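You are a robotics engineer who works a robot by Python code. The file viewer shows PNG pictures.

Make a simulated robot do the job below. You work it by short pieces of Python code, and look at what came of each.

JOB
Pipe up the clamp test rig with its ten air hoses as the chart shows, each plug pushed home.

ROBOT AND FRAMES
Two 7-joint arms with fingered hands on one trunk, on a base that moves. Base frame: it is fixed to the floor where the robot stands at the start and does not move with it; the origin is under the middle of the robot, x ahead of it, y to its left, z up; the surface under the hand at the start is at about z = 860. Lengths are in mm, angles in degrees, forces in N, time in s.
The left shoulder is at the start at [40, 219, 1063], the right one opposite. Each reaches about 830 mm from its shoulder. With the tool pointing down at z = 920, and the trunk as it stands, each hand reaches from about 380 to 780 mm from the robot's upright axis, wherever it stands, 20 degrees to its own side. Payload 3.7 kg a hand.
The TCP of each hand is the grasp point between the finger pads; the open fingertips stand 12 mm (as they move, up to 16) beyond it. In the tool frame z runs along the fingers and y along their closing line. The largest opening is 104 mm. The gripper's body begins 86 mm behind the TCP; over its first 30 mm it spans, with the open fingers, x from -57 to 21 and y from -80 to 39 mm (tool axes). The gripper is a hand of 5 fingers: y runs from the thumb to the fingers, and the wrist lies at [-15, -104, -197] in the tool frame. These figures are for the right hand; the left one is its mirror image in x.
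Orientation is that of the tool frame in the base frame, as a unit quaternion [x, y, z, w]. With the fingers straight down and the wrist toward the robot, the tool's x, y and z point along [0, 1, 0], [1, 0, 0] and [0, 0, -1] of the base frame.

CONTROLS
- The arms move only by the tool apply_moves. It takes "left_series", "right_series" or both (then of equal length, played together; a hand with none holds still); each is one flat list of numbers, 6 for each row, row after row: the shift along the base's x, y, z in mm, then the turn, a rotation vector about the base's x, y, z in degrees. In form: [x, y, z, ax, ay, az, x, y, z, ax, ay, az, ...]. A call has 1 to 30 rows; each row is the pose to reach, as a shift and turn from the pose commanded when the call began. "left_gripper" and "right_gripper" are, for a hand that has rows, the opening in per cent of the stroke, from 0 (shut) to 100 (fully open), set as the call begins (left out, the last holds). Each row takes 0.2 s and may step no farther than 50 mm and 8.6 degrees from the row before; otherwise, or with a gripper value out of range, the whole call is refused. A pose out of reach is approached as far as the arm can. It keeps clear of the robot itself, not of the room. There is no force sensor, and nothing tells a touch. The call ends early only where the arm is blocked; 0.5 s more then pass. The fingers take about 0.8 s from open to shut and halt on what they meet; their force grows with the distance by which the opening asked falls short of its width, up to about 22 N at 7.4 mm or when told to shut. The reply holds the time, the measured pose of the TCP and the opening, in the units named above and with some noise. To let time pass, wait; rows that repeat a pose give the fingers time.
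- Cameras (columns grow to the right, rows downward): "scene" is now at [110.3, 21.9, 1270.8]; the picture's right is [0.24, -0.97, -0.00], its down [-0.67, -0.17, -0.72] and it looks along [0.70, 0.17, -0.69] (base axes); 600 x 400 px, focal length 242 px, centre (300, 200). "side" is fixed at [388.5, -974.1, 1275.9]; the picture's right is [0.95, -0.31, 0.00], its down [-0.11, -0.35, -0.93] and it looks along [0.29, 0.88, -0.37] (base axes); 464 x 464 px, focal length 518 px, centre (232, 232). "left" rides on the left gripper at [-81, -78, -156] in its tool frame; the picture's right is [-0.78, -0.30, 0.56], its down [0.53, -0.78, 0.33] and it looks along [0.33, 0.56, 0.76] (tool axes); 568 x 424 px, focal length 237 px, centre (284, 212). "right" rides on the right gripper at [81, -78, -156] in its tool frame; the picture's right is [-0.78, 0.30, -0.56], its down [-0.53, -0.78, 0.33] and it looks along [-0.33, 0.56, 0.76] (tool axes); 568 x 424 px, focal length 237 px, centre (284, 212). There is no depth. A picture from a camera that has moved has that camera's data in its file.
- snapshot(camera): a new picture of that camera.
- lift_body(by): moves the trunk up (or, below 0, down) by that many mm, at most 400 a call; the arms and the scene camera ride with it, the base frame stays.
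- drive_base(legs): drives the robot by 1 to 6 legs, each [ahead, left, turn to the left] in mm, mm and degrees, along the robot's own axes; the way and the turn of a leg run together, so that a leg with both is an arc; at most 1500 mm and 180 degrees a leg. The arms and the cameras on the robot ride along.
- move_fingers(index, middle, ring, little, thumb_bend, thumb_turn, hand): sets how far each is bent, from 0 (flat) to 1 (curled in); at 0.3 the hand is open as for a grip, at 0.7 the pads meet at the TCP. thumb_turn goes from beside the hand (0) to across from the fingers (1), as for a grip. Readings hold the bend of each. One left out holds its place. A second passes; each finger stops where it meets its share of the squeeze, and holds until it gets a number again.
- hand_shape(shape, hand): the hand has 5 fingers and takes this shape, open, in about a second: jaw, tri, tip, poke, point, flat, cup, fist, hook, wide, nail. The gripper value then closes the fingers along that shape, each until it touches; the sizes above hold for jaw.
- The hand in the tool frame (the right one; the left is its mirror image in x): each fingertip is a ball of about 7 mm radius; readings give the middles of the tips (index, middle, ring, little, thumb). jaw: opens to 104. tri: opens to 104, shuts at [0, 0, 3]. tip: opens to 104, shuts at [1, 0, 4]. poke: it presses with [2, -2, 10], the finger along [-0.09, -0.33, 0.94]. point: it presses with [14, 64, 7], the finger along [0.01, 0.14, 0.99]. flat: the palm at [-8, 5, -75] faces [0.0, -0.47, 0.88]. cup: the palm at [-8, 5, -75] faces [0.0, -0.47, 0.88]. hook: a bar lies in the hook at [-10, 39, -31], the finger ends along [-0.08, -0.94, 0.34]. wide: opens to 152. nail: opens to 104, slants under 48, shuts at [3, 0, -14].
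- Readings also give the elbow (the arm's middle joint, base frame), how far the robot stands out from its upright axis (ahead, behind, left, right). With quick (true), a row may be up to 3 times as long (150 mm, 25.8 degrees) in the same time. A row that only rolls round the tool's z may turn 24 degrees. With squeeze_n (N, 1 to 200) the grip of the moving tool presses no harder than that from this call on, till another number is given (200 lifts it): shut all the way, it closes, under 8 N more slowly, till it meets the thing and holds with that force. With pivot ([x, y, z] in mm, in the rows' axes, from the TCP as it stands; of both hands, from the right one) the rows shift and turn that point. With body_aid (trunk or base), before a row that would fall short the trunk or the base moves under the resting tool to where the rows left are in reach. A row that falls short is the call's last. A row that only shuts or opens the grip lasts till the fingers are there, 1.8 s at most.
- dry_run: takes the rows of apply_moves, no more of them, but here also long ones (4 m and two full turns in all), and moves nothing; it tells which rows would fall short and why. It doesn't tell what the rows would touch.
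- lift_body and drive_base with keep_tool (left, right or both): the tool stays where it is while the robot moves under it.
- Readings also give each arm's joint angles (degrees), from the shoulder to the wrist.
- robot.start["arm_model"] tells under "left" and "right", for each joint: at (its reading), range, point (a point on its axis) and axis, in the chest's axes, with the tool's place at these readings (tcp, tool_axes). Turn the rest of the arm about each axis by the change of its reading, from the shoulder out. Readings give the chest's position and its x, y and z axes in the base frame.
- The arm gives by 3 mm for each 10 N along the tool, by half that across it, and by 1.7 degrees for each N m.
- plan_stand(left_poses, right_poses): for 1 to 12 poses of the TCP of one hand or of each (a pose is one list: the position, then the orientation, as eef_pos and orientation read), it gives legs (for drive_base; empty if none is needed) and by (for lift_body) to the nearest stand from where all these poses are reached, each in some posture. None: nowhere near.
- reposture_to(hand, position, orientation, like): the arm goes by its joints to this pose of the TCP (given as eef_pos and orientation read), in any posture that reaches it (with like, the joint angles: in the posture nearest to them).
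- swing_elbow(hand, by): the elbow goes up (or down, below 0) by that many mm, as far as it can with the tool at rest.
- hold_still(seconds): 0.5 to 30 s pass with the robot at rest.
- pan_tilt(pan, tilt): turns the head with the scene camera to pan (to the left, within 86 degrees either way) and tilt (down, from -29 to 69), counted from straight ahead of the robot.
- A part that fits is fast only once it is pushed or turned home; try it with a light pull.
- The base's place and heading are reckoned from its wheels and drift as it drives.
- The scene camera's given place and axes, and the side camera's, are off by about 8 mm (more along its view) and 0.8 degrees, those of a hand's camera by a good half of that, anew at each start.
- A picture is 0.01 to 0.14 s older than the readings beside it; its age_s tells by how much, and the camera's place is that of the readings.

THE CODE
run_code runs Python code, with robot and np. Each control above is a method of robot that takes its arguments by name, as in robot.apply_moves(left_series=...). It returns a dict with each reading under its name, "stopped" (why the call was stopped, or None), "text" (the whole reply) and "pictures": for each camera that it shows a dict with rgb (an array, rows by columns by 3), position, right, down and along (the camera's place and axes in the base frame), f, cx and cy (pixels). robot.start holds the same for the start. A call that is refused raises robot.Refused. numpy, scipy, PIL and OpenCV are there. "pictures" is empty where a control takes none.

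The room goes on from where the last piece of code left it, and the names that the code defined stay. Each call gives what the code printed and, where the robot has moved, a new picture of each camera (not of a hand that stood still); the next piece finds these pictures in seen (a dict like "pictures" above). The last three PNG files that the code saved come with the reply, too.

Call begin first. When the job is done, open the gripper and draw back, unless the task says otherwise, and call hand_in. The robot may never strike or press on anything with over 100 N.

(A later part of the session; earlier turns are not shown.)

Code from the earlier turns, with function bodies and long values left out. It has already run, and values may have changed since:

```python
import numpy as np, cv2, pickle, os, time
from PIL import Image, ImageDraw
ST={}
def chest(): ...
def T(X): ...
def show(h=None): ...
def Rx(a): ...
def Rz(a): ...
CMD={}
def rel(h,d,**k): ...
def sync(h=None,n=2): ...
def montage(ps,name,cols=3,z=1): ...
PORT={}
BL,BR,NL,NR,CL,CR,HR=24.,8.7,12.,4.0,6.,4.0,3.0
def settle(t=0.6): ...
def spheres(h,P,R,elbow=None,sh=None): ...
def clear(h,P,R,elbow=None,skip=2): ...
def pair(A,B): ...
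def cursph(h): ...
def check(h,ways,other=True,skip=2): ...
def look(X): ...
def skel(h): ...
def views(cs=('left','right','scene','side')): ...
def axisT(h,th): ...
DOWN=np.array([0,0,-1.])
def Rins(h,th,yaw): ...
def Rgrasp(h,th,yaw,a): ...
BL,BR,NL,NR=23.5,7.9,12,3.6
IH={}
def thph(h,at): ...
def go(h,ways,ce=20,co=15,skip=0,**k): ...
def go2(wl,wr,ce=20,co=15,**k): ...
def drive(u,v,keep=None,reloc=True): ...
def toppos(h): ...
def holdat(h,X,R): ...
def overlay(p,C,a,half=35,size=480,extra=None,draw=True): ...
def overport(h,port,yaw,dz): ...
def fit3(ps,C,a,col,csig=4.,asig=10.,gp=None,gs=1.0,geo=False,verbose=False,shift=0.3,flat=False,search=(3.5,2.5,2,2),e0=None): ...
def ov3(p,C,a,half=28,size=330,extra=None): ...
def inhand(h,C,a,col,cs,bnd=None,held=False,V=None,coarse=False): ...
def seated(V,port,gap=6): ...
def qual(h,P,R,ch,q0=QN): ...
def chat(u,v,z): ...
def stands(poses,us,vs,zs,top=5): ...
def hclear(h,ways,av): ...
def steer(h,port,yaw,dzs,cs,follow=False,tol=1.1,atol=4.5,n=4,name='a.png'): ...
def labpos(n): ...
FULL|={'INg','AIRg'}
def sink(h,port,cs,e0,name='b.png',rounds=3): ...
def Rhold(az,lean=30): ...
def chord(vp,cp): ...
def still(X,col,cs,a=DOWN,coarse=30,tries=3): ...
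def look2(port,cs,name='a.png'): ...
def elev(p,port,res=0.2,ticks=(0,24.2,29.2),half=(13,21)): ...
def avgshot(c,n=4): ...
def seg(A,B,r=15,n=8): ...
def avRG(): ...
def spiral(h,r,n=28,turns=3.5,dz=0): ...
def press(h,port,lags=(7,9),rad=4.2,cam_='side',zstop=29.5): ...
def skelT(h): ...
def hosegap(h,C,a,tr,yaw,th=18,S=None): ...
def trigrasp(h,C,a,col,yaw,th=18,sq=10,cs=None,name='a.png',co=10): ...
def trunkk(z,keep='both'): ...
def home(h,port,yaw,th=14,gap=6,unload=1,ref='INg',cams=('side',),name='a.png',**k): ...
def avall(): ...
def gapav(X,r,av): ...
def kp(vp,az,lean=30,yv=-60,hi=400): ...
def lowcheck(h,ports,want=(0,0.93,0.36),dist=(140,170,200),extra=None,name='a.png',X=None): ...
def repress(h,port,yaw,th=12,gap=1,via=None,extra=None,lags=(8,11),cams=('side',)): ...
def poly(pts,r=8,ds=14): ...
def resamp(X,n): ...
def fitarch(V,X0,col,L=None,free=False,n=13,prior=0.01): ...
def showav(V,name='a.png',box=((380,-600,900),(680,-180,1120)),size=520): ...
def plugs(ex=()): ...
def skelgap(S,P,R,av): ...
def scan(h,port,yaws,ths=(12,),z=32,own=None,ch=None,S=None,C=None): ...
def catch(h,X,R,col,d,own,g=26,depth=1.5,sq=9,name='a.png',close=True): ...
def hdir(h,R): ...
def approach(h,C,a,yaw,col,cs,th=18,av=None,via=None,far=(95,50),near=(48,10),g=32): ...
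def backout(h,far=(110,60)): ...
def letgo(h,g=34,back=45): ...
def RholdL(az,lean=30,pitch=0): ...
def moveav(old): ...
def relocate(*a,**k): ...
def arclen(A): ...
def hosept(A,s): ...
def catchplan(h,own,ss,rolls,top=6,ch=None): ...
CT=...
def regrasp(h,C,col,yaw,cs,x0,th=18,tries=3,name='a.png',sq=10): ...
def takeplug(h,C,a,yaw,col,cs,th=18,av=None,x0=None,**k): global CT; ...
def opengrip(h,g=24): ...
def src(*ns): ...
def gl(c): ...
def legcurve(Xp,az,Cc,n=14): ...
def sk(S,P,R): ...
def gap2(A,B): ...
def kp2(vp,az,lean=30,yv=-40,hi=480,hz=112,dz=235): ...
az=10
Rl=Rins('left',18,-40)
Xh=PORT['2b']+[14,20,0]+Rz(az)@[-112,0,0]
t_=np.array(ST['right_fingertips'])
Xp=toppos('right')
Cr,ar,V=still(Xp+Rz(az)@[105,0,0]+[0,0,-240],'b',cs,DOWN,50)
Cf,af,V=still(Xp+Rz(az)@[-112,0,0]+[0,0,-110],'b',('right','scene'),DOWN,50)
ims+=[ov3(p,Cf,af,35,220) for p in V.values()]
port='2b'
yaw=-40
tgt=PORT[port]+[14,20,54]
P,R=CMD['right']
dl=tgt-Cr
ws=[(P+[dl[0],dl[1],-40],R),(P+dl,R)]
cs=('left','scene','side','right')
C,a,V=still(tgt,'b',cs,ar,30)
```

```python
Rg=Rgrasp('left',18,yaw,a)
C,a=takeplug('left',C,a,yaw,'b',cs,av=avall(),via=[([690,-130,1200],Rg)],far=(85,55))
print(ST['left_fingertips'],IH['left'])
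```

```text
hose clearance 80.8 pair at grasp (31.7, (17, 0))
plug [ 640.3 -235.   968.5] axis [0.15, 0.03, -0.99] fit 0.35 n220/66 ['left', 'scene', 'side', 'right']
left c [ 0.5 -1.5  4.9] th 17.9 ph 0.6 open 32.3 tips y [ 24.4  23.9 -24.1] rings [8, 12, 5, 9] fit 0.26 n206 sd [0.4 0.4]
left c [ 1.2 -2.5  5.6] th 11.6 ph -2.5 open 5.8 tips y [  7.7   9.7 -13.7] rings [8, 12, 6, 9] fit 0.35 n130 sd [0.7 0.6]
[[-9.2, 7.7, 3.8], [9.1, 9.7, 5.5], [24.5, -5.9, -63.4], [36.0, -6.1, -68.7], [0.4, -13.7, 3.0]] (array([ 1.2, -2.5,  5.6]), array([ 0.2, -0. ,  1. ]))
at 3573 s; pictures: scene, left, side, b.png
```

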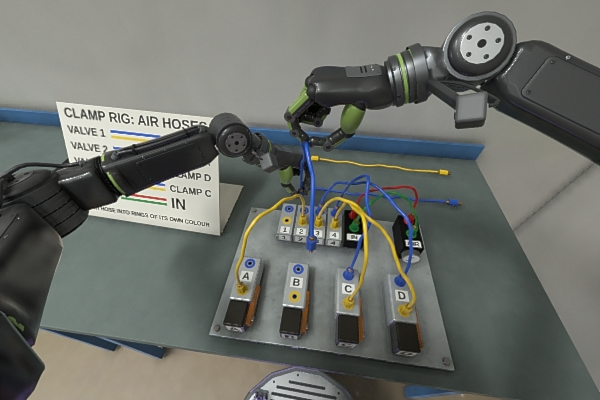

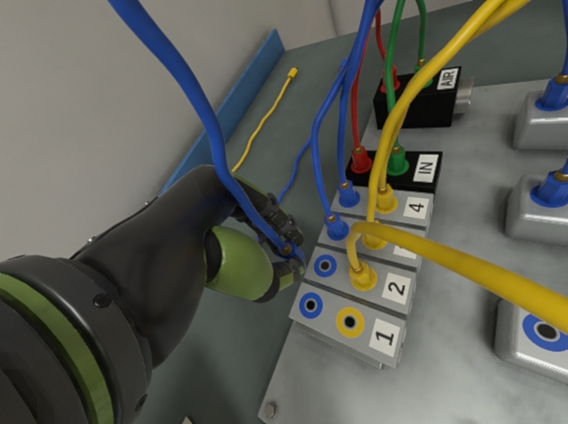

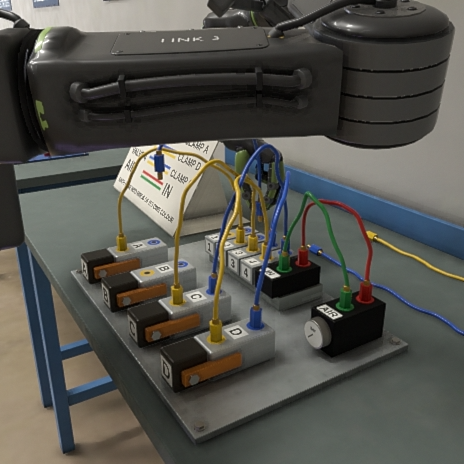

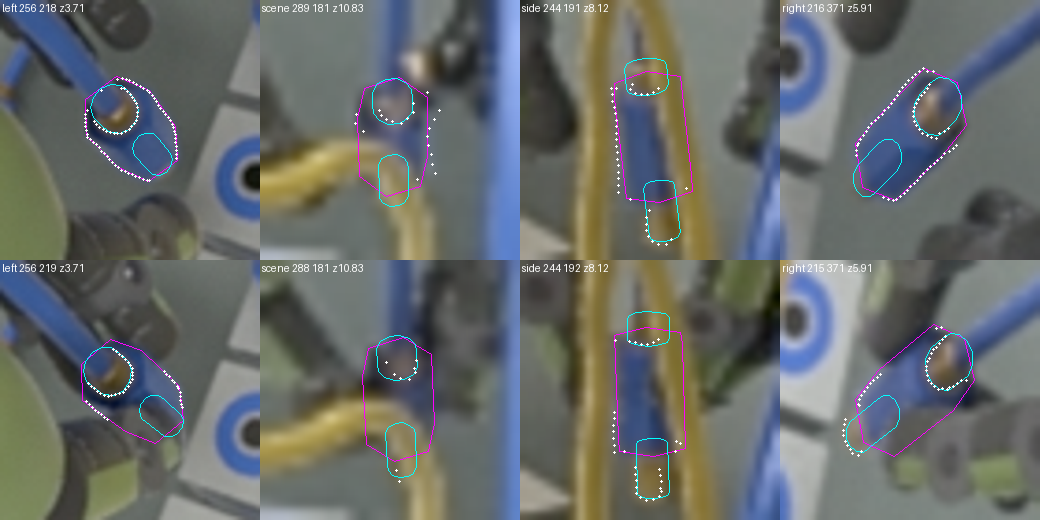

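```python
cs=('left','right','scene')
Xn=PORT[port]+[-103,-52,240]
go2([overport('left',port,yaw,15)],[holdat('right',Xn+[0,0,15],CMD['right'][1])],ce=5,co=8,step=12,astep=4);settle(0.8)
go('right',[holdat('right',Xn,CMD['right'][1])],step=10,co=8);settle(0.8)
e,V=steer('left',port,yaw,[9,3],cs)
```

```text
tip-port [ 1.6 -1.  14.2] tilt 0.8 c [ 0.8 -2.4  6.6] th 13 ph -2 fit 0.31 n84 lag [-0.3  0.7 -0.3] [8, 7, 13]
tip-port [-0.5 -0.5  8.7] tilt 0.2 c [ 0.  -2.2  7.5] th 12 ph -2 fit 0.22 n76 lag [ 0.2  0.2 -1. ] [8, 7, 13]
tip-port [-0.6 -0.6  2.9] tilt 0.3 c [ 1.1 -2.8  7.2] th 12 ph -3 fit 0.21 n70 lag [-0.1 -1.1  0.3] [8, 7, 13]
=> e [-0.5 -0.8  3. ] tilt 0.2
at 3581 s; pictures: scene, right, left, side, a.png
```

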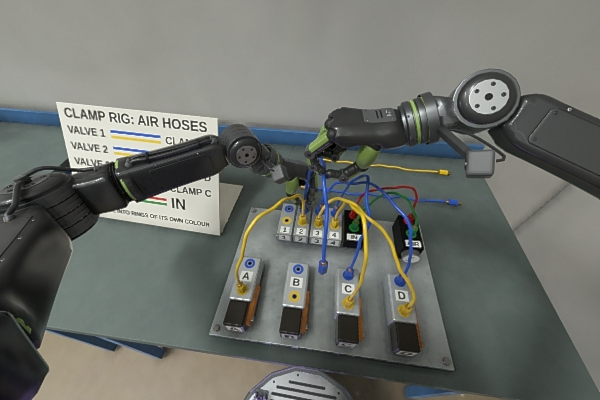

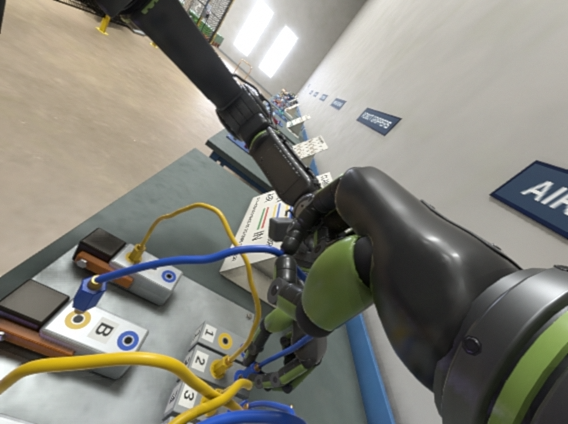

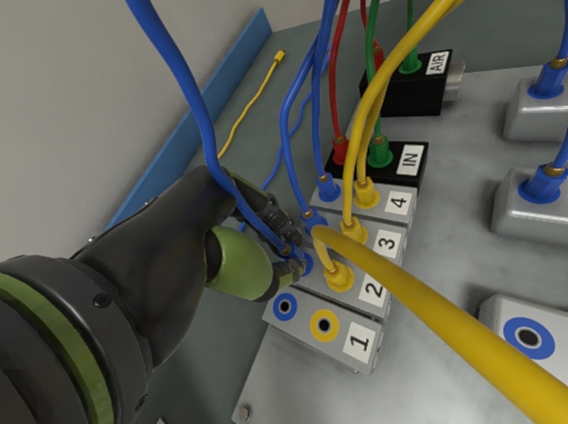

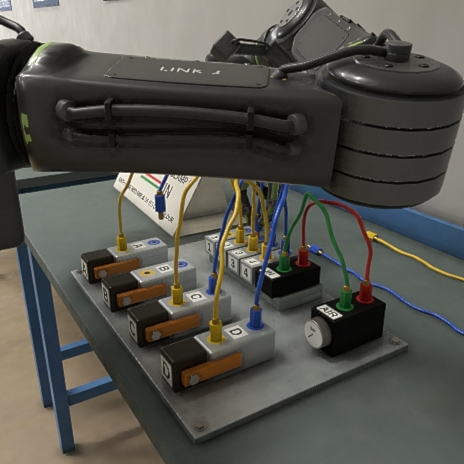

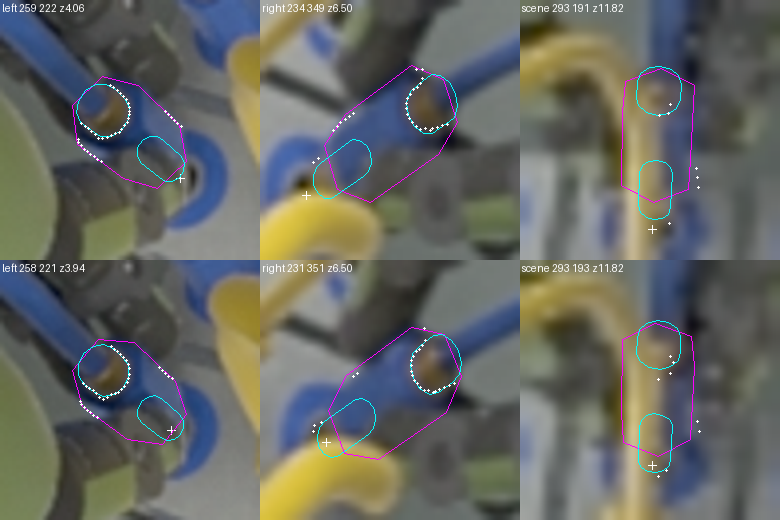

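```python
e=sink('left',port,cs,e)
```

```text
[ 1.4  0.5 -4.2] lag -0.2 | [-1.2  1.2 -5.7] lag 1.8
tip-port [ 0.4  0.8 -5.7] tilt 1.8 c [ 1.1 -1.7  7.2] th 13 ph -2 fit 0.19 n68 lag [-0.2  0.8  2.4] [7, 7, 14]
at 3591 s; pictures: scene, left, side, b.png
```

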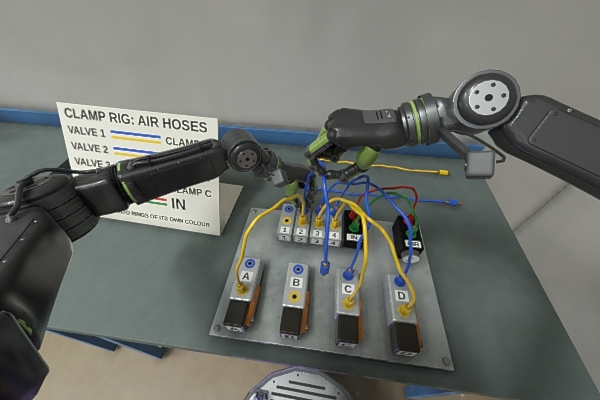

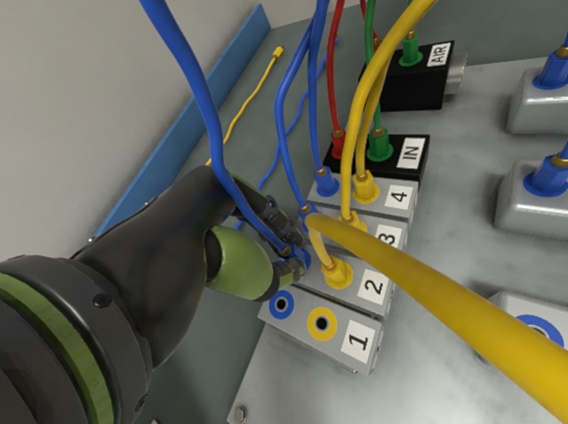

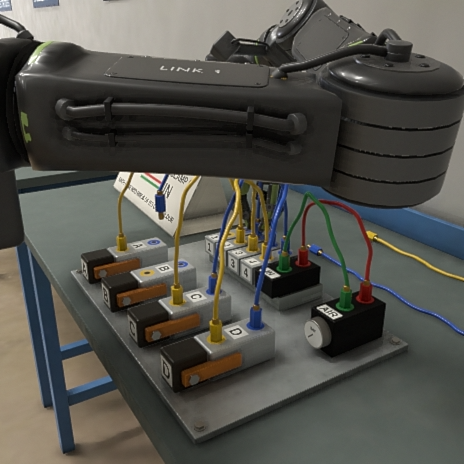

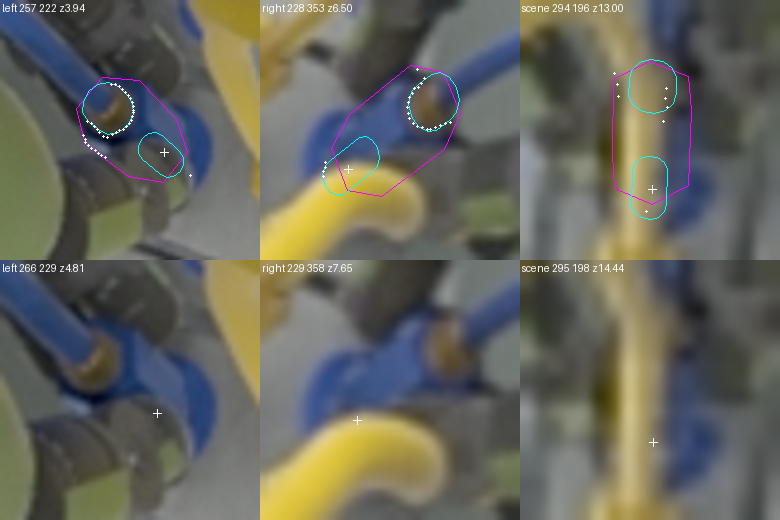

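```python
rel('right',[0,0,-6],step=6)
home('left',port,yaw,th=14,gap=min(12+e[2],6),cams=('right','left'),cam_=None,lags=(7,9,11),zstop=29)
```

```text
c[-2.   0.3] z38.0 | p lag8 z37.6 r10.4 c[2.2 0.1] | w lag4 z32.7 r8.8 c[-0.9  0.1] | p lag8 z32.0 r8.7 c[-0.7 -2.2] | w lag10 z32.4 r8.2 c[ 1.7 -0.8] | p lag11 z31.9 r8.2 c[ 0.1 -1.6] | w lag11 z31.6 r8.5 c[-1.2  0. ]
at 3633 s; pictures: scene, right, left, side, a.png
```

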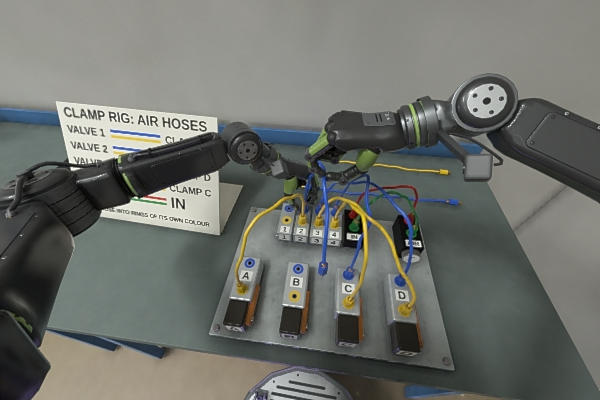

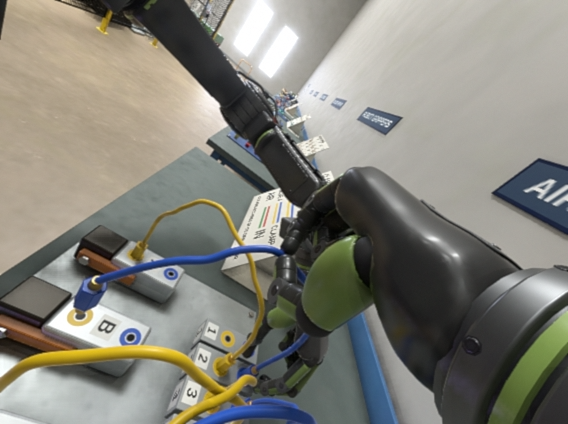

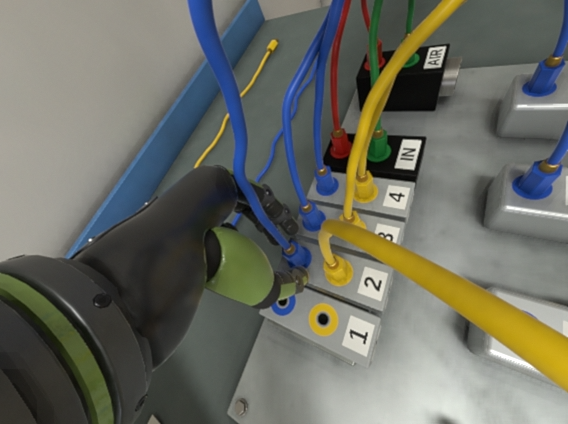

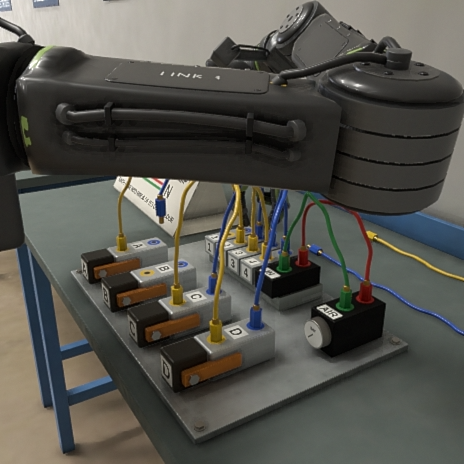

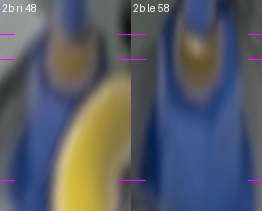

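```python
backout('left',(70,50));FULL.add('2b')
Xp=toppos('right');own=np.c_[legcurve(Xp,20,PORT['2b']+[0,0,29],20),np.full(20,6.)]
p=lowcheck('left',['2b','2y'],want=(-0.5,0.83,0.26),dist=(140,170,200),extra=own)
montage([elev(p,k_,0.1) for k_ in('2b','2y','3b')],'a.png',3)
```

```text
view left (45, -15, -30, (0.45, -0.15), 170) off 22 P [ 698.1 -178.6  942.3] {'env': np.float64(35.0), 'oth': np.float64(83.0), 'mg': np.float64(50.0), 'el': array([ 312.,  105., 1106.])}
hose clearance 35.1
at 3637 s; pictures: scene, left, side, a.png
```

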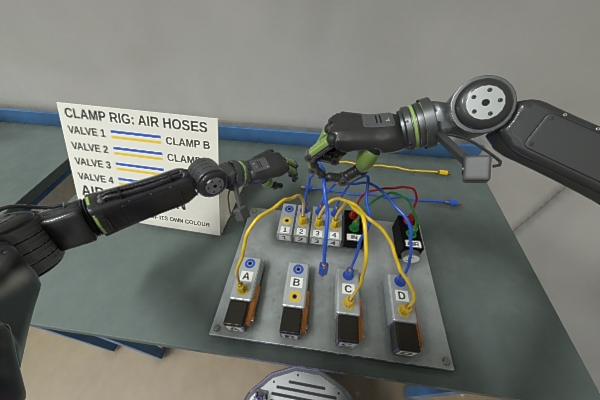

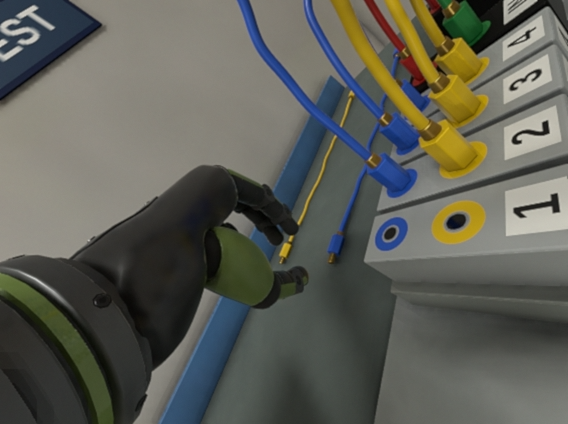

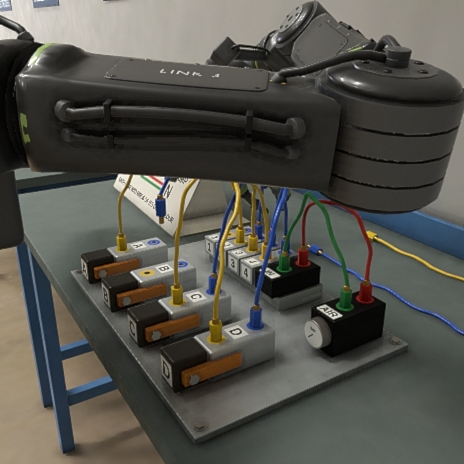

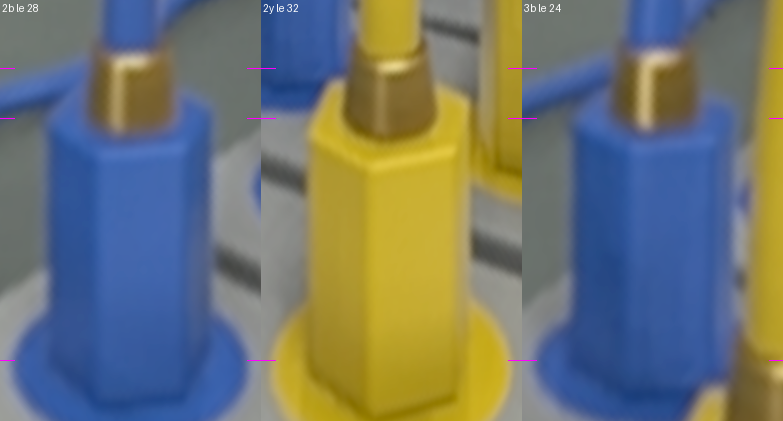

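```python
src('avgshot','lowcheck')
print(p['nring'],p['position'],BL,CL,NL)
def elev2(p,port,res=0.07,gap=0):
    im=elev(p,port,res);dr=ImageDraw.Draw(im);X=PORT[port];dd=X-p['position'];dd[2]=0;dd/=np.linalg.norm(dd);e1=np.cross(dd,[0,0,1.])
    def px(Y):
        r_=Y-p['position'];t=((X-p['position'])@dd)/(r_@dd);Z=p['position']+r_*t[:,None]-X
        return np.c_[(13+Z@e1)/res,(36-Z[:,2])/res]
    an=np.linspace(0,2*np.pi,60)[:,None];cir=np.c_[np.cos(an),np.sin(an),0*an]
    for r_,z_ in((11.8,0),(4.6,24.2+gap),(3.7,29.2+gap)):
        for q in px(X+cir*r_+[0,0,z_]): dr.point(tuple(q),fill=(255,0,255));dr.point((q[0]+1,q[1]),fill=(255,0,255))
    return im
montage([elev2(p,k_) for k_ in('2b','2y','3b')],'a.png',3)
for k_ in('2b','2y','3b'): seated({'left':p},k_,0.5)
```

```text
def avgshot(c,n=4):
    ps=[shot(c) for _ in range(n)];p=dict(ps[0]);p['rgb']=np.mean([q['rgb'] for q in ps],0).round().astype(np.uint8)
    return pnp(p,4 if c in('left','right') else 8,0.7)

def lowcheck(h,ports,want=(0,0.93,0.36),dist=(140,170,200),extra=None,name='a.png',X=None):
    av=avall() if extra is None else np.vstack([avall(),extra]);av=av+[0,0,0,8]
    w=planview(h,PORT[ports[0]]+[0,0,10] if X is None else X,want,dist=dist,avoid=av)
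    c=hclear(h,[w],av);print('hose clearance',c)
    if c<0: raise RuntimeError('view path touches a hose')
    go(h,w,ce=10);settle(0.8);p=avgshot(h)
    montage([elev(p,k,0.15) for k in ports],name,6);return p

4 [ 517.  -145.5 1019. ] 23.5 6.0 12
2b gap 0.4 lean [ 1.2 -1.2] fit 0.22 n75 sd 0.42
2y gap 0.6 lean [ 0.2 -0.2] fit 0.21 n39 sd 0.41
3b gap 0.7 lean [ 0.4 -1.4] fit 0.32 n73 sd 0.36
at 3637 s; pictures: a.png
```

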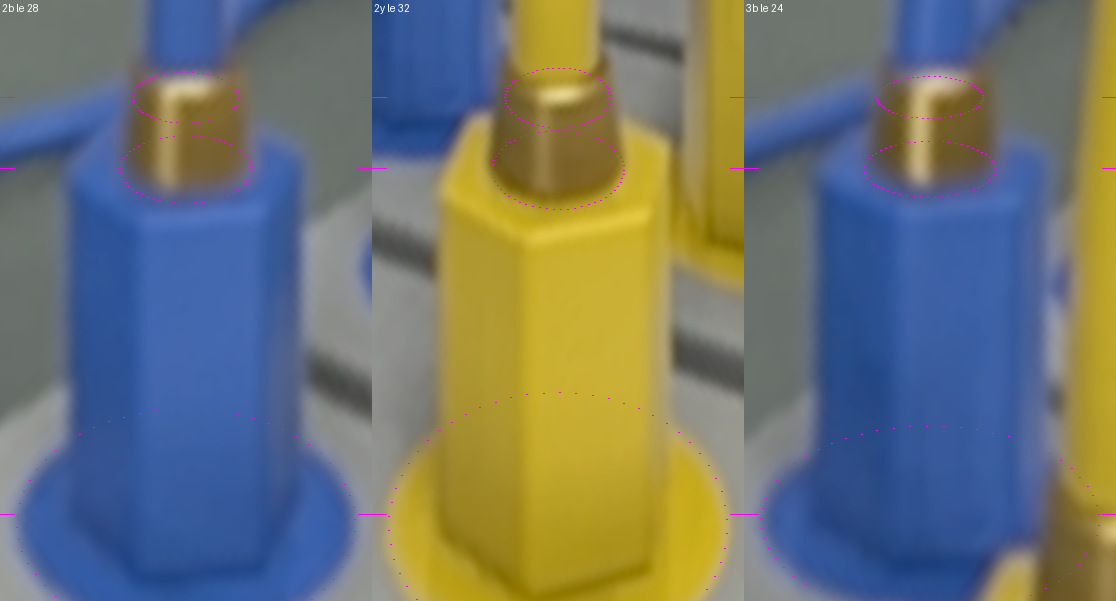

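```python
P,R=CMD['left'];ws=[(P+[0,30,110],R),([560,-40,1230],Rins('left',18,-10))];print(hclear('left',ws,np.vstack([avall(),own])));go('left',ws)
def arcpose(azp,hz,z,lean=30): return holdat('right',PORT['2b']+Rz(azp)@[-hz,0,0]+[0,0,z-PORT['2b'][2]],Rhold(azp-9,lean))
Rl=Rins('left',18,8)
poses=[('right',)+arcpose(27,115,1150),('right',)+arcpose(0,145,1140),('right',)+arcpose(-32,145,1140),('right',)+arcpose(-32,105,1160),('left',np.array([456,-137,1045.])-Rl@CT,Rl),('left',PORT['Ab']+[0,0,25]-Rl@CT,Rl)]
o=stands(poses,[-110,-70,-30,10],[-380,-330,-280,-230],[1170,1230],top=6)
scan('left','Ab',range(-20,41,10),ths=(13,18),ch=chat(-50,-280,1230))
```

```text
56.5
(25, -30, -330, 1230, [25, 46, 42, 44, 26, 31])
(24, -30, -280, 1230, [24, 49, 41, 44, 27, 33])
(23, -30, -380, 1230, [23, 42, 34, 36, 26, 31])
(22, -30, -330, 1170, [22, 51, 41, 43, 27, 28])
(22, 10, -230, 1170, [22, 42, 30, 37, 22, 24])
(21, -30, -280, 1170, [21, 52, 42, 49, 28, 29])
13 -20 {} mg 44 env (45.8, 'clamps')
13 -10 {'2y': (19, 19)} mg 41 env (45.8, 'clamps')
13 0 {'2y': (15, 15)} mg 38 env (45.9, 'clamps')
13 10 {'2y': (9, 9)} mg 37 env (45.9, 'clamps')
13 20 {'2y': (2, 2)} mg 34 env (45.8, 'clamps')
13 30 {'2y': (-3, -3), 'plugs': (22, 18)} mg 25 env (45.7, 'clamps')
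13 40 {'2y': (-6, -6), 'plugs': (26, 14)} mg 18 env (45.6, 'clamps')
18 -20 {} mg 46 env (45.5, 'clamps')
18 -10 {} mg 42 env (45.6, 'clamps')
18 0 {'2y': (15, 15)} mg 38 env (45.6, 'clamps')
18 10 {'2y': (12, 12), 'plugs': (20, 20)} mg 36 env (45.5, 'clamps')
18 20 {'2y': (7, 7), 'plugs': (20, 19)} mg 35 env (45.4, 'clamps')
18 30 {'2y': (-1, -1), 'plugs': (21, 16)} mg 30 env (45.4, 'clamps')
18 40 {'2y': (-7, -7), 'plugs': (25, 12)} mg 21 env (45.3, 'clamps')
at 3640 s; pictures: scene, left, side
```

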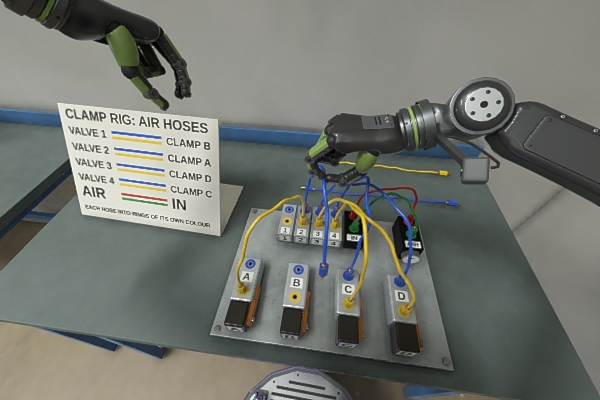

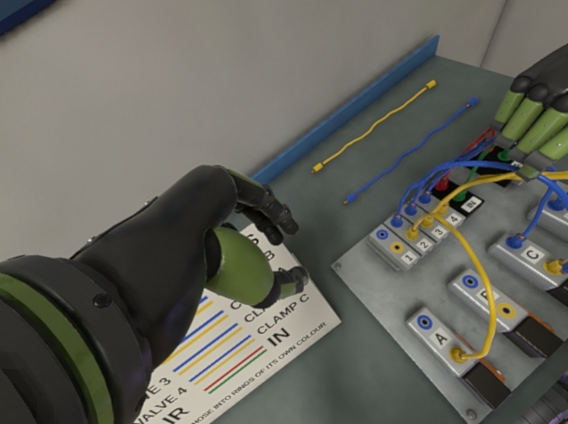

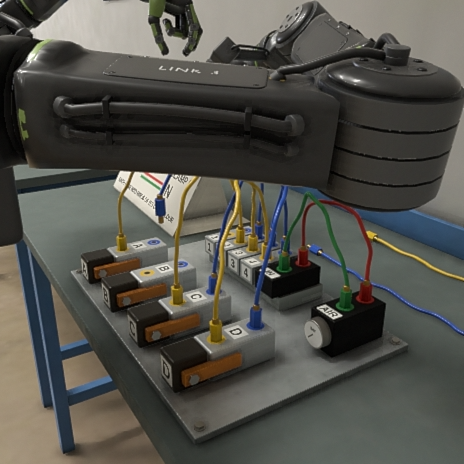

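```python
go('right',[arcpose(14,135,1142)],step=10,astep=3);settle(0.5)
drive(-40,-300,keep='right');show('right');show('left')
t_=np.array(ST['right_fingertips']);print('gap',t_[0,1]-t_[4,1])
Xp=toppos('right');print('pinch rel',Xp-PORT['2b'],'chord',np.linalg.norm(Xp-PORT['2b']-[0,0,29]))
cs=('left','right','scene','side')
Cf,af,V=still(Xp+Rz(14)@[-103,0,-110],'b',cs,DOWN,40);montage([ov3(p,Cf,af,35,220) for p in V.values()],'a.png',4);print(Cf-Xp,np.linalg.norm((Cf-PORT['2b'])[:2]))
```

```text
rig at [-3.8, 72.63, 0.0, 6.02] marks 9 rms 0.06 base [ -38.3 -300.5    0. ]
right T [ 503.6 -270.5 1130. ] z [-0.04, 0.5, -0.87] y [-0.08, 0.86, 0.5] open 0.0 q [81.3, 33.4, -71.0, 74.6, 134.0, -60.5, -61.0] elb [ 310.5 -643.8 1193.6]
left T [ 398.3   21.7 1230.4] z [-0.05, -0.31, -0.95] y [0.99, -0.17, -0.0] open 24.3 q [93.9, 68.2, -58.7, 101.8, 100.1, -83.0, 28.0] elb [  87.3  221.3 1250.4]
gap 15.7
pinch rel [-129.9  -36.2  223.8] chord 236.92254167786902
plug [ 401.2 -300.3 1022.4] axis [-0.02, 0.01, -1.0] fit 0.55 n228/41 ['left', 'right', 'scene']
[ -99.4  -18.5 -118.3] 235.73825144978312
at 3652 s; pictures: scene, right, left, side, a.png
```

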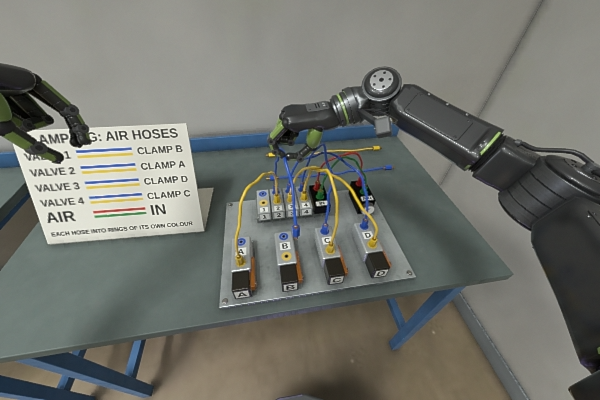

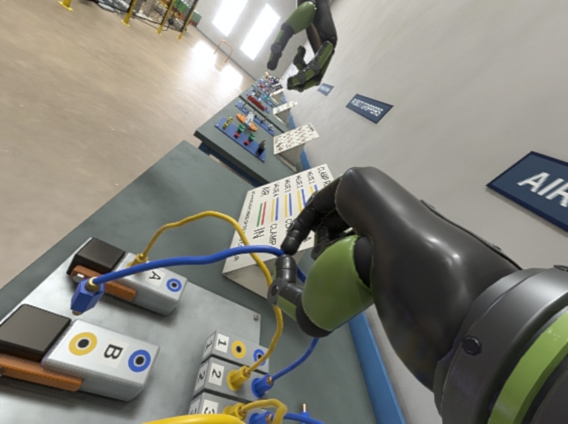

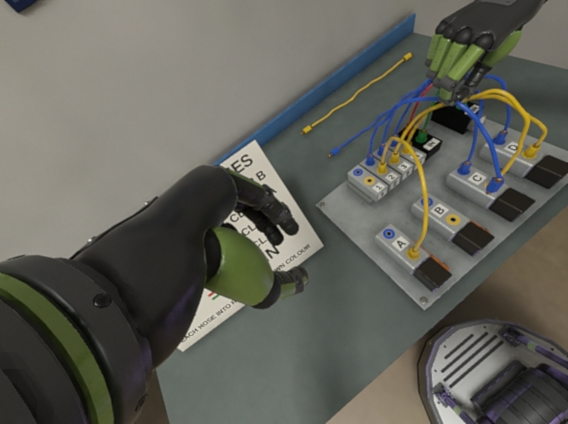

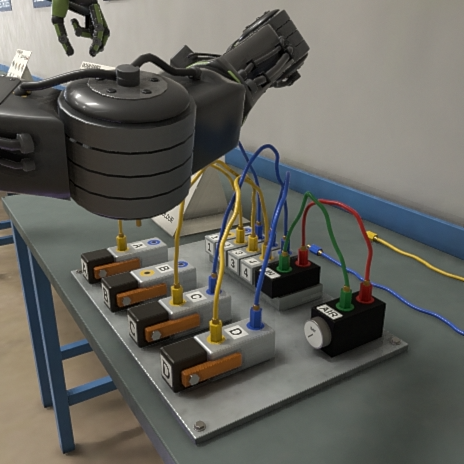

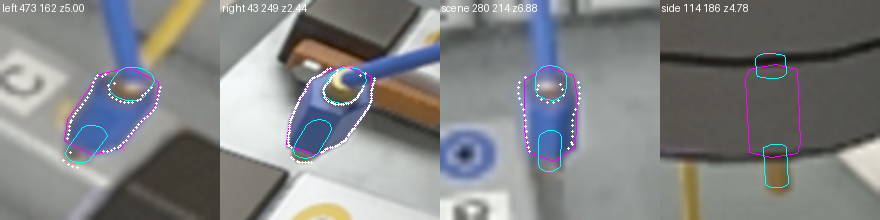

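```python
ws=[arcpose(5,152,1131),arcpose(-8,153,1131),arcpose(-20,153,1131),arcpose(-33,150,1132),arcpose(-35,112,1156)]
print(hclear('right',ws,avall()));check('right',ws)
go('right',ws,step=8,astep=3);settle(1.5);sync(n=1)
t_=np.array(ST['right_fingertips']);print('gap',t_[0,1]-t_[4,1])
Xp=toppos('right');print('pinch rel',Xp-PORT['2b'],'chord',np.linalg.norm(Xp-PORT['2b']-[0,0,29]))
Cf,af,V=still(Xp+Rz(-37)@[-101,0,-116],'b',cs,DOWN,40);montage([ov3(p,Cf,af,35,220) for p in V.values()],'a.png',4);print(Cf-Xp,Cf-PORT['Ab'])
```

```text
16.7
right ikerr 0.0 env (199.8, 'chart', 2) other (175.0, (4, 2)) q [ 95.4  25.2 -91.2  94.8  46.7 -36.7  54. ] elb [ 329.7 -600.9 1257.9]
gap 15.7
pinch rel [-95.8  62.7 238.9] chord 239.08425750055085
plug [ 441.2 -128.9 1045.9] axis [-0.02, -0.01, -1.0] fit 0.42 n272/52 ['left', 'right', 'scene', 'side']
[ -93.4   54.  -109.9] [-19.8  31.5 141. ]
at 3660 s; pictures: scene, right, side, a.png
```

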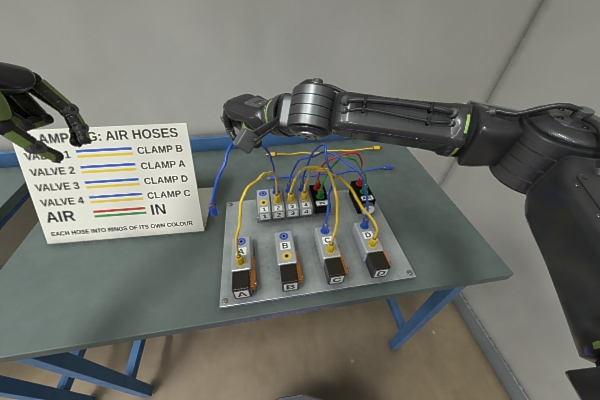

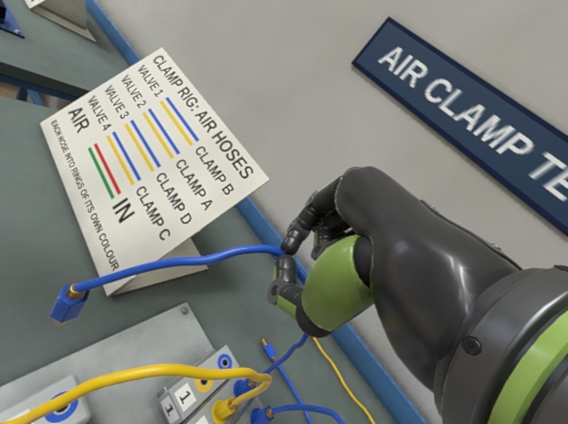

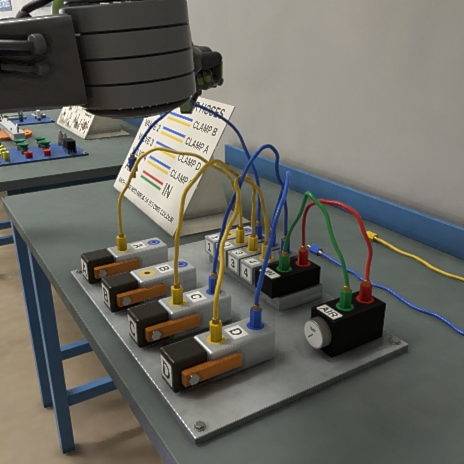

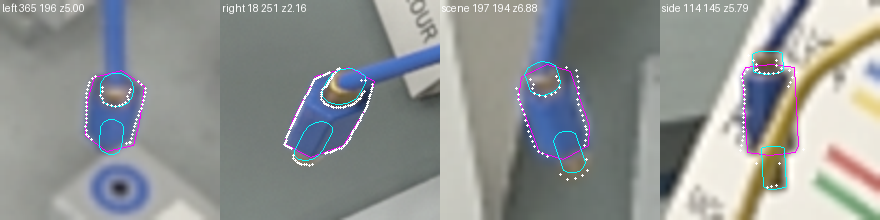

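```python
fl=np.c_[legcurve(Xp,-30,Cf+[0,0,17],20),np.full(20,3.)];SRw=skel('right')
for th in(18,24):
  for yw in(-10,0,10,20,30):
    Rl=Rgrasp('left',th,yw,af);Pl=Cf-Rl@CT;S_=sk(skelT('left'),Pl,Rl)
    print(th,yw,'pair',pair(spheres('left',Pl,Rl),cursph('right')),'skel',round(gap2(S_,SRw)),'own',round(gap2(S_,fl[:-3])),'arches',round(gap2(S_,avall())),'mg',round(qual('left',Pl,Rl,chest())[0]),clear('left',Pl+hdir('left',Rl)*85+[0,0,50],Rl)[:2])
```

```text
18 -10 pair (42.3, (17, 17)) skel 42 own 14 arches 46 mg 31 (175.6, 'chart')
18 0 pair (26.6, (17, 17)) skel 27 own 17 arches 47 mg 28 (188.9, 'chart')
18 10 pair (11.4, (17, 17)) skel 11 own 20 arches 44 mg 25 (202.3, 'chart')
18 20 pair (-2.3, (17, 17)) skel -2 own 22 arches 40 mg 23 (216.1, 'chart')
18 30 pair (-12.1, (17, 17)) skel -12 own 23 arches 37 mg 22 (224.7, 'clamps')
24 -10 pair (61.0, (17, 17)) skel 61 own 21 arches 47 mg 33 (172.2, 'chart')
24 0 pair (46.1, (17, 17)) skel 46 own 22 arches 47 mg 28 (188.5, 'chart')
24 10 pair (31.1, (17, 17)) skel 31 own 24 arches 44 mg 24 (202.3, 'chart')
24 20 pair (16.5, (17, 17)) skel 17 own 25 arches 41 mg 21 (216.5, 'chart')
24 30 pair (3.3, (17, 17)) skel 3 own 25 arches 37 mg 20 (224.6, 'clamps')
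at 3660 s; pictures: none, as the robot has not moved
```

```python
port='Ab';yaw=-5
look(PORT[port]+[0,0,60]);settle(0.5)
C,a=takeplug('left',Cf,af,yaw,'b',cs,av=avall(),far=(85,50))
print(ST['left_fingertips'],IH['left'])
```

```text
hose clearance 97.4 pair at grasp (34.5, (17, 17))
plug [ 441.9 -128.5 1044.5] axis [-0.01, 0.01, -1.0] fit 0.40 n295/64 ['left', 'right', 'scene', 'side']
left c [-2.2 -0.3  6.9] th 18.8 ph 1.0 open 30.7 tips y [ 24.1  24.2 -25. ] rings [12, 1, 9, 6] fit 0.38 n263 sd [0.3 0.4]
left c [1.5 1.2 5.1] th 18.7 ph 0.6 open 30.7 tips y [ 24.1  24.2 -25. ] rings [12, 1, 9, 6] fit 0.37 n270 sd [0.3 0.3]
left c [1.1 0.9 5.5] th 18.5 ph 0.6 open 30.7 tips y [ 24.1  24.2 -25. ] rings [12, 1, 9, 5] fit 0.40 n258 sd [0.3 0.3]
left c [-1.3  0.5  4.3] th 18.9 ph 6.4 open 2.8 tips y [  7.3  10.2 -11. ] rings [12, 1, 9, 5] fit 0.67 n119 sd [0.7 0.8]
[[-8.4, 7.3, 4.8], [10.0, 10.2, 3.5], [25.0, -7.0, -61.9], [36.5, -8.7, -66.7], [0.1, -11.0, 2.7]] (array([-1.3,  0.5,  4.3]), array([0.3, 0.1, 0.9]))
at 3672 s; pictures: scene, left, side, b.png
```

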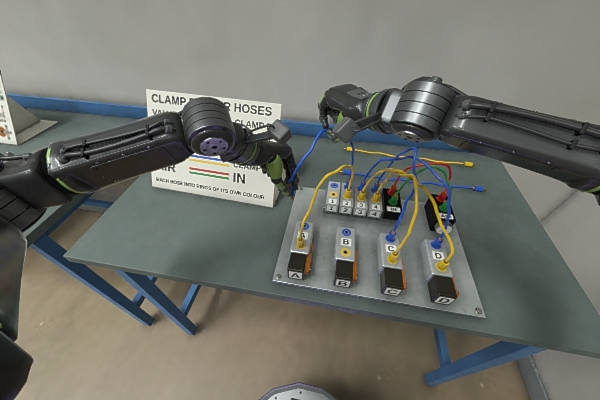

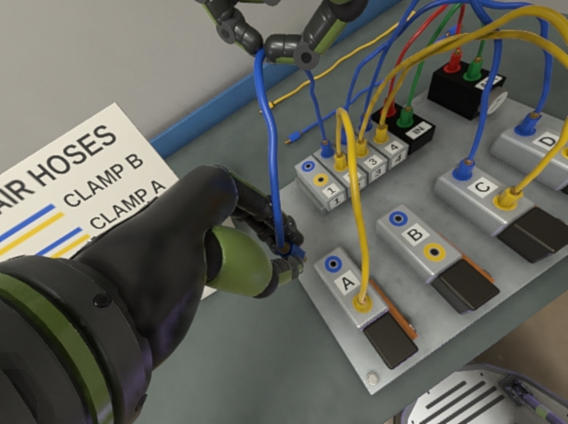

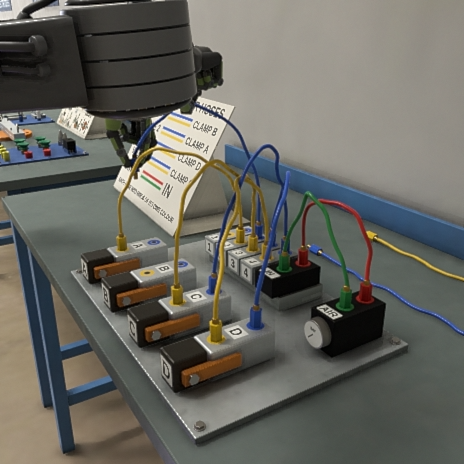

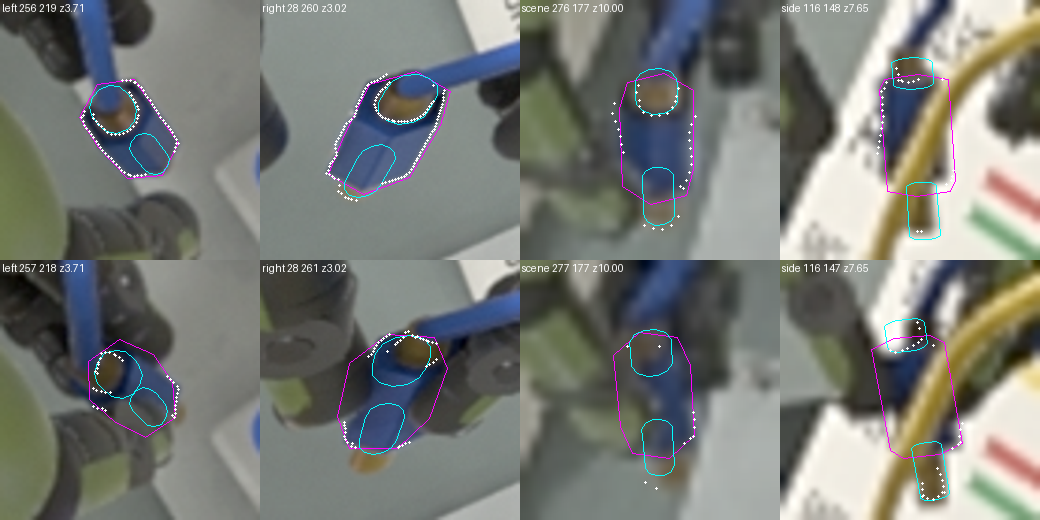

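```python
src('inhand','fit3')
V=views(cs);P_,R_=V['left']['real'];best=[]
for th_ in(0,9,18,27):
  for ph_ in(-8,0,8):
    at=Rx(-ph_)@axisT('left',th_);C1,a1=fit3(list(V.values()),P_+R_@[1,-0.5,4.5],R_@at,'b');best.append((LAST['cost']-LAST['ne']/300,LAST['cost'],LAST['ne'],C1,a1))
best.sort(key=lambda b:b[0])
for b_ in best[:4]: print(round(b_[1],2),b_[2],R_.T@(b_[3]-P_),np.round(thph('left',R_.T@b_[4])))
C,a=best[0][3:];montage([ov3(p,C,a,30,260) for p in V.values()]+[overlay(p,C,None,30,260) for p in V.values()],'a.png',4)
```

```text
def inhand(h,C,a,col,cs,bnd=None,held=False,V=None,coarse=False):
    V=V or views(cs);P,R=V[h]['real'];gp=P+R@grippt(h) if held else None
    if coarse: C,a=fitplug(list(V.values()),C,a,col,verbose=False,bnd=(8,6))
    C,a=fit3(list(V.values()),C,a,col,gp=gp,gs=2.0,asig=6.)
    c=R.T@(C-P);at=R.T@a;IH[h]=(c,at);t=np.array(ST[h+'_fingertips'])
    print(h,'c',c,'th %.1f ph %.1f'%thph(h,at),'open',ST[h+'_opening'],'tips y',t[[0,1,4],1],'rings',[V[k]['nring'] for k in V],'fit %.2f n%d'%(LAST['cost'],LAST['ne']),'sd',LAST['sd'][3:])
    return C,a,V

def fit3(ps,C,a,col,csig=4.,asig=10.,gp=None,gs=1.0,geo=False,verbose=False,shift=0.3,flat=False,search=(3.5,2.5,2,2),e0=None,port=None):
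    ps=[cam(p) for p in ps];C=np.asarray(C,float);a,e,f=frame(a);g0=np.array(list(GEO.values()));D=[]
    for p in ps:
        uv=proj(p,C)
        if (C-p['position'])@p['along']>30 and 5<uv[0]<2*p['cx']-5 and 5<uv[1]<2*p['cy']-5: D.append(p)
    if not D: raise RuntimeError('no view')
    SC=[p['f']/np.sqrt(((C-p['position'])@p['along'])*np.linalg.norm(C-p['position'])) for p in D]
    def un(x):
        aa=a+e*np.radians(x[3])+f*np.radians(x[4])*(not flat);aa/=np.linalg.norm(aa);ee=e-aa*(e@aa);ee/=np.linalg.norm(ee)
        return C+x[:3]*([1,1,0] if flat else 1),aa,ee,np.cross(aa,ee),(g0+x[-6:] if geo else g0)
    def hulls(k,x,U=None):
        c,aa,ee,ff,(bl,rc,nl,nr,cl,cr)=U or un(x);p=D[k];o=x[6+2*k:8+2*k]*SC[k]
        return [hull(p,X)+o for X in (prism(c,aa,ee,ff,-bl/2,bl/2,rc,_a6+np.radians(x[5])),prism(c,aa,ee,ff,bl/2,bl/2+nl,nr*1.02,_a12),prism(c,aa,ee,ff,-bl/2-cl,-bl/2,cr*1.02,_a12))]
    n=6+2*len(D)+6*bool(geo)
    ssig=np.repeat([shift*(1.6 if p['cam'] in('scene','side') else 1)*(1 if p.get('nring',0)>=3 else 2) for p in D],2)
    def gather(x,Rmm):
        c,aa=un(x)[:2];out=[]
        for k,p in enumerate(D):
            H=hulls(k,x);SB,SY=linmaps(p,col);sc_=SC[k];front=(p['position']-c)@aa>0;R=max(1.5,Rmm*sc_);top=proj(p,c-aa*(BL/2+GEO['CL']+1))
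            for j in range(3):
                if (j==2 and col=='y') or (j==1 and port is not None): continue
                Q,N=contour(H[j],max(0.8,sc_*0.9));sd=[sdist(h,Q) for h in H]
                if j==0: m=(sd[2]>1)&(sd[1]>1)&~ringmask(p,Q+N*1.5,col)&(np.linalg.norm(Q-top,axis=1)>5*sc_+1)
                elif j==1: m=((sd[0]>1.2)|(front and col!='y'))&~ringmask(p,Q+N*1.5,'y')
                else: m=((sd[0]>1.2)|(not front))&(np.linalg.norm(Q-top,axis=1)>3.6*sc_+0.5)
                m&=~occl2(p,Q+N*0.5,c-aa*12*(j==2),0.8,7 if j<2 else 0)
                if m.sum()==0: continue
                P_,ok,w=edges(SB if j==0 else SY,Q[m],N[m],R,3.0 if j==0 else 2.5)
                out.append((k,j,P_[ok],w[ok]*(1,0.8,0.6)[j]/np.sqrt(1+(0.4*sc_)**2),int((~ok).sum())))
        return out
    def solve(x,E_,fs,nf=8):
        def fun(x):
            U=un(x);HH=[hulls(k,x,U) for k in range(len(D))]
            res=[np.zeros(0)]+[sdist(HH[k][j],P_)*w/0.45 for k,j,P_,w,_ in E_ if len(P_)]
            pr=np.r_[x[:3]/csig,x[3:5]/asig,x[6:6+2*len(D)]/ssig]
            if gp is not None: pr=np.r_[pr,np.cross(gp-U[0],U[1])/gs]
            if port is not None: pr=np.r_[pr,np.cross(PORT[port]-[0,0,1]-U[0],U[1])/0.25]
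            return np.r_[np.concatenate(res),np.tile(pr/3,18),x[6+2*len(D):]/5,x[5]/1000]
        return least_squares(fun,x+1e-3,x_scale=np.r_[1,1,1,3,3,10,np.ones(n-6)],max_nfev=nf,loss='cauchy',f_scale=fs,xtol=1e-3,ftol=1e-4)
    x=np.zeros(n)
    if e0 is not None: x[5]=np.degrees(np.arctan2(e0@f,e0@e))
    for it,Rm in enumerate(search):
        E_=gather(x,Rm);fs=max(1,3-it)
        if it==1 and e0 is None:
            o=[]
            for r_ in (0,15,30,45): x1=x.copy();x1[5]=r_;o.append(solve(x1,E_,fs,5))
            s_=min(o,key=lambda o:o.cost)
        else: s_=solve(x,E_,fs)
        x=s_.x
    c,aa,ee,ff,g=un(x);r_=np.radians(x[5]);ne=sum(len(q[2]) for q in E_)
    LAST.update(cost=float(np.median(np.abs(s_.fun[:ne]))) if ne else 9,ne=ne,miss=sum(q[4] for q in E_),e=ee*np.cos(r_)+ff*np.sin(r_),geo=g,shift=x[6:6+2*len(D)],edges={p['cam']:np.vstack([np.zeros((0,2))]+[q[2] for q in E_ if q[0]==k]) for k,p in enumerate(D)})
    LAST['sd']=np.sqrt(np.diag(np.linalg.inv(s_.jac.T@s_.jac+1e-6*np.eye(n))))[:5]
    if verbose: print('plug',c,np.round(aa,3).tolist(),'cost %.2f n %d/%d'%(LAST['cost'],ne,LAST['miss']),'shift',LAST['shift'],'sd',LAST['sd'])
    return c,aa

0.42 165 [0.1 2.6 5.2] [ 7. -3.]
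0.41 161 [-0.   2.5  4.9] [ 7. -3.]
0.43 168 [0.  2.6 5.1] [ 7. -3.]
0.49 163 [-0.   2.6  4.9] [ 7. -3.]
at 3672 s; pictures: a.png
```

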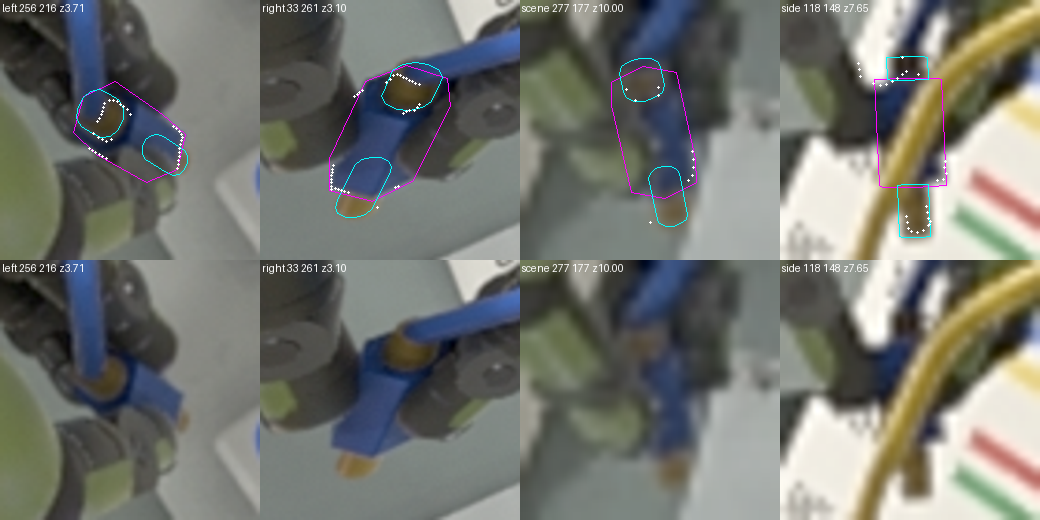

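```python
IH['left']=(R_.T@(C-P_),R_.T@a)
scan('left','Ab',(-20,-10,0),ths=(7,))
letgo('right',30,45);P,R=CMD['right']
ws=[(P+[0,-70,40],R)];print(hclear('right',ws,avall()));go('right',ws,step=20);settle(1)
C,a,V=inhand('left',C,a,'b',cs,held=True);montage([ov3(p,C,a,30,260) for p in V.values()],'a.png',4)
```

```text
7 -20 {} mg 38 env (45.8, 'clamps')
7 -10 {'2y': (17, 17)} mg 36 env (45.9, 'clamps')
7 0 {'2y': (11, 11)} mg 34 env (46.0, 'clamps')
96.4
left c [0.  2.7 5. ] th 5.2 ph -3.2 open 2.8 tips y [  6.6  10.8 -11. ] rings [12, 6, 9, 7] fit 0.39 n164 sd [0.4 0.5]
at 3678 s; pictures: scene, right, side, a.png
```

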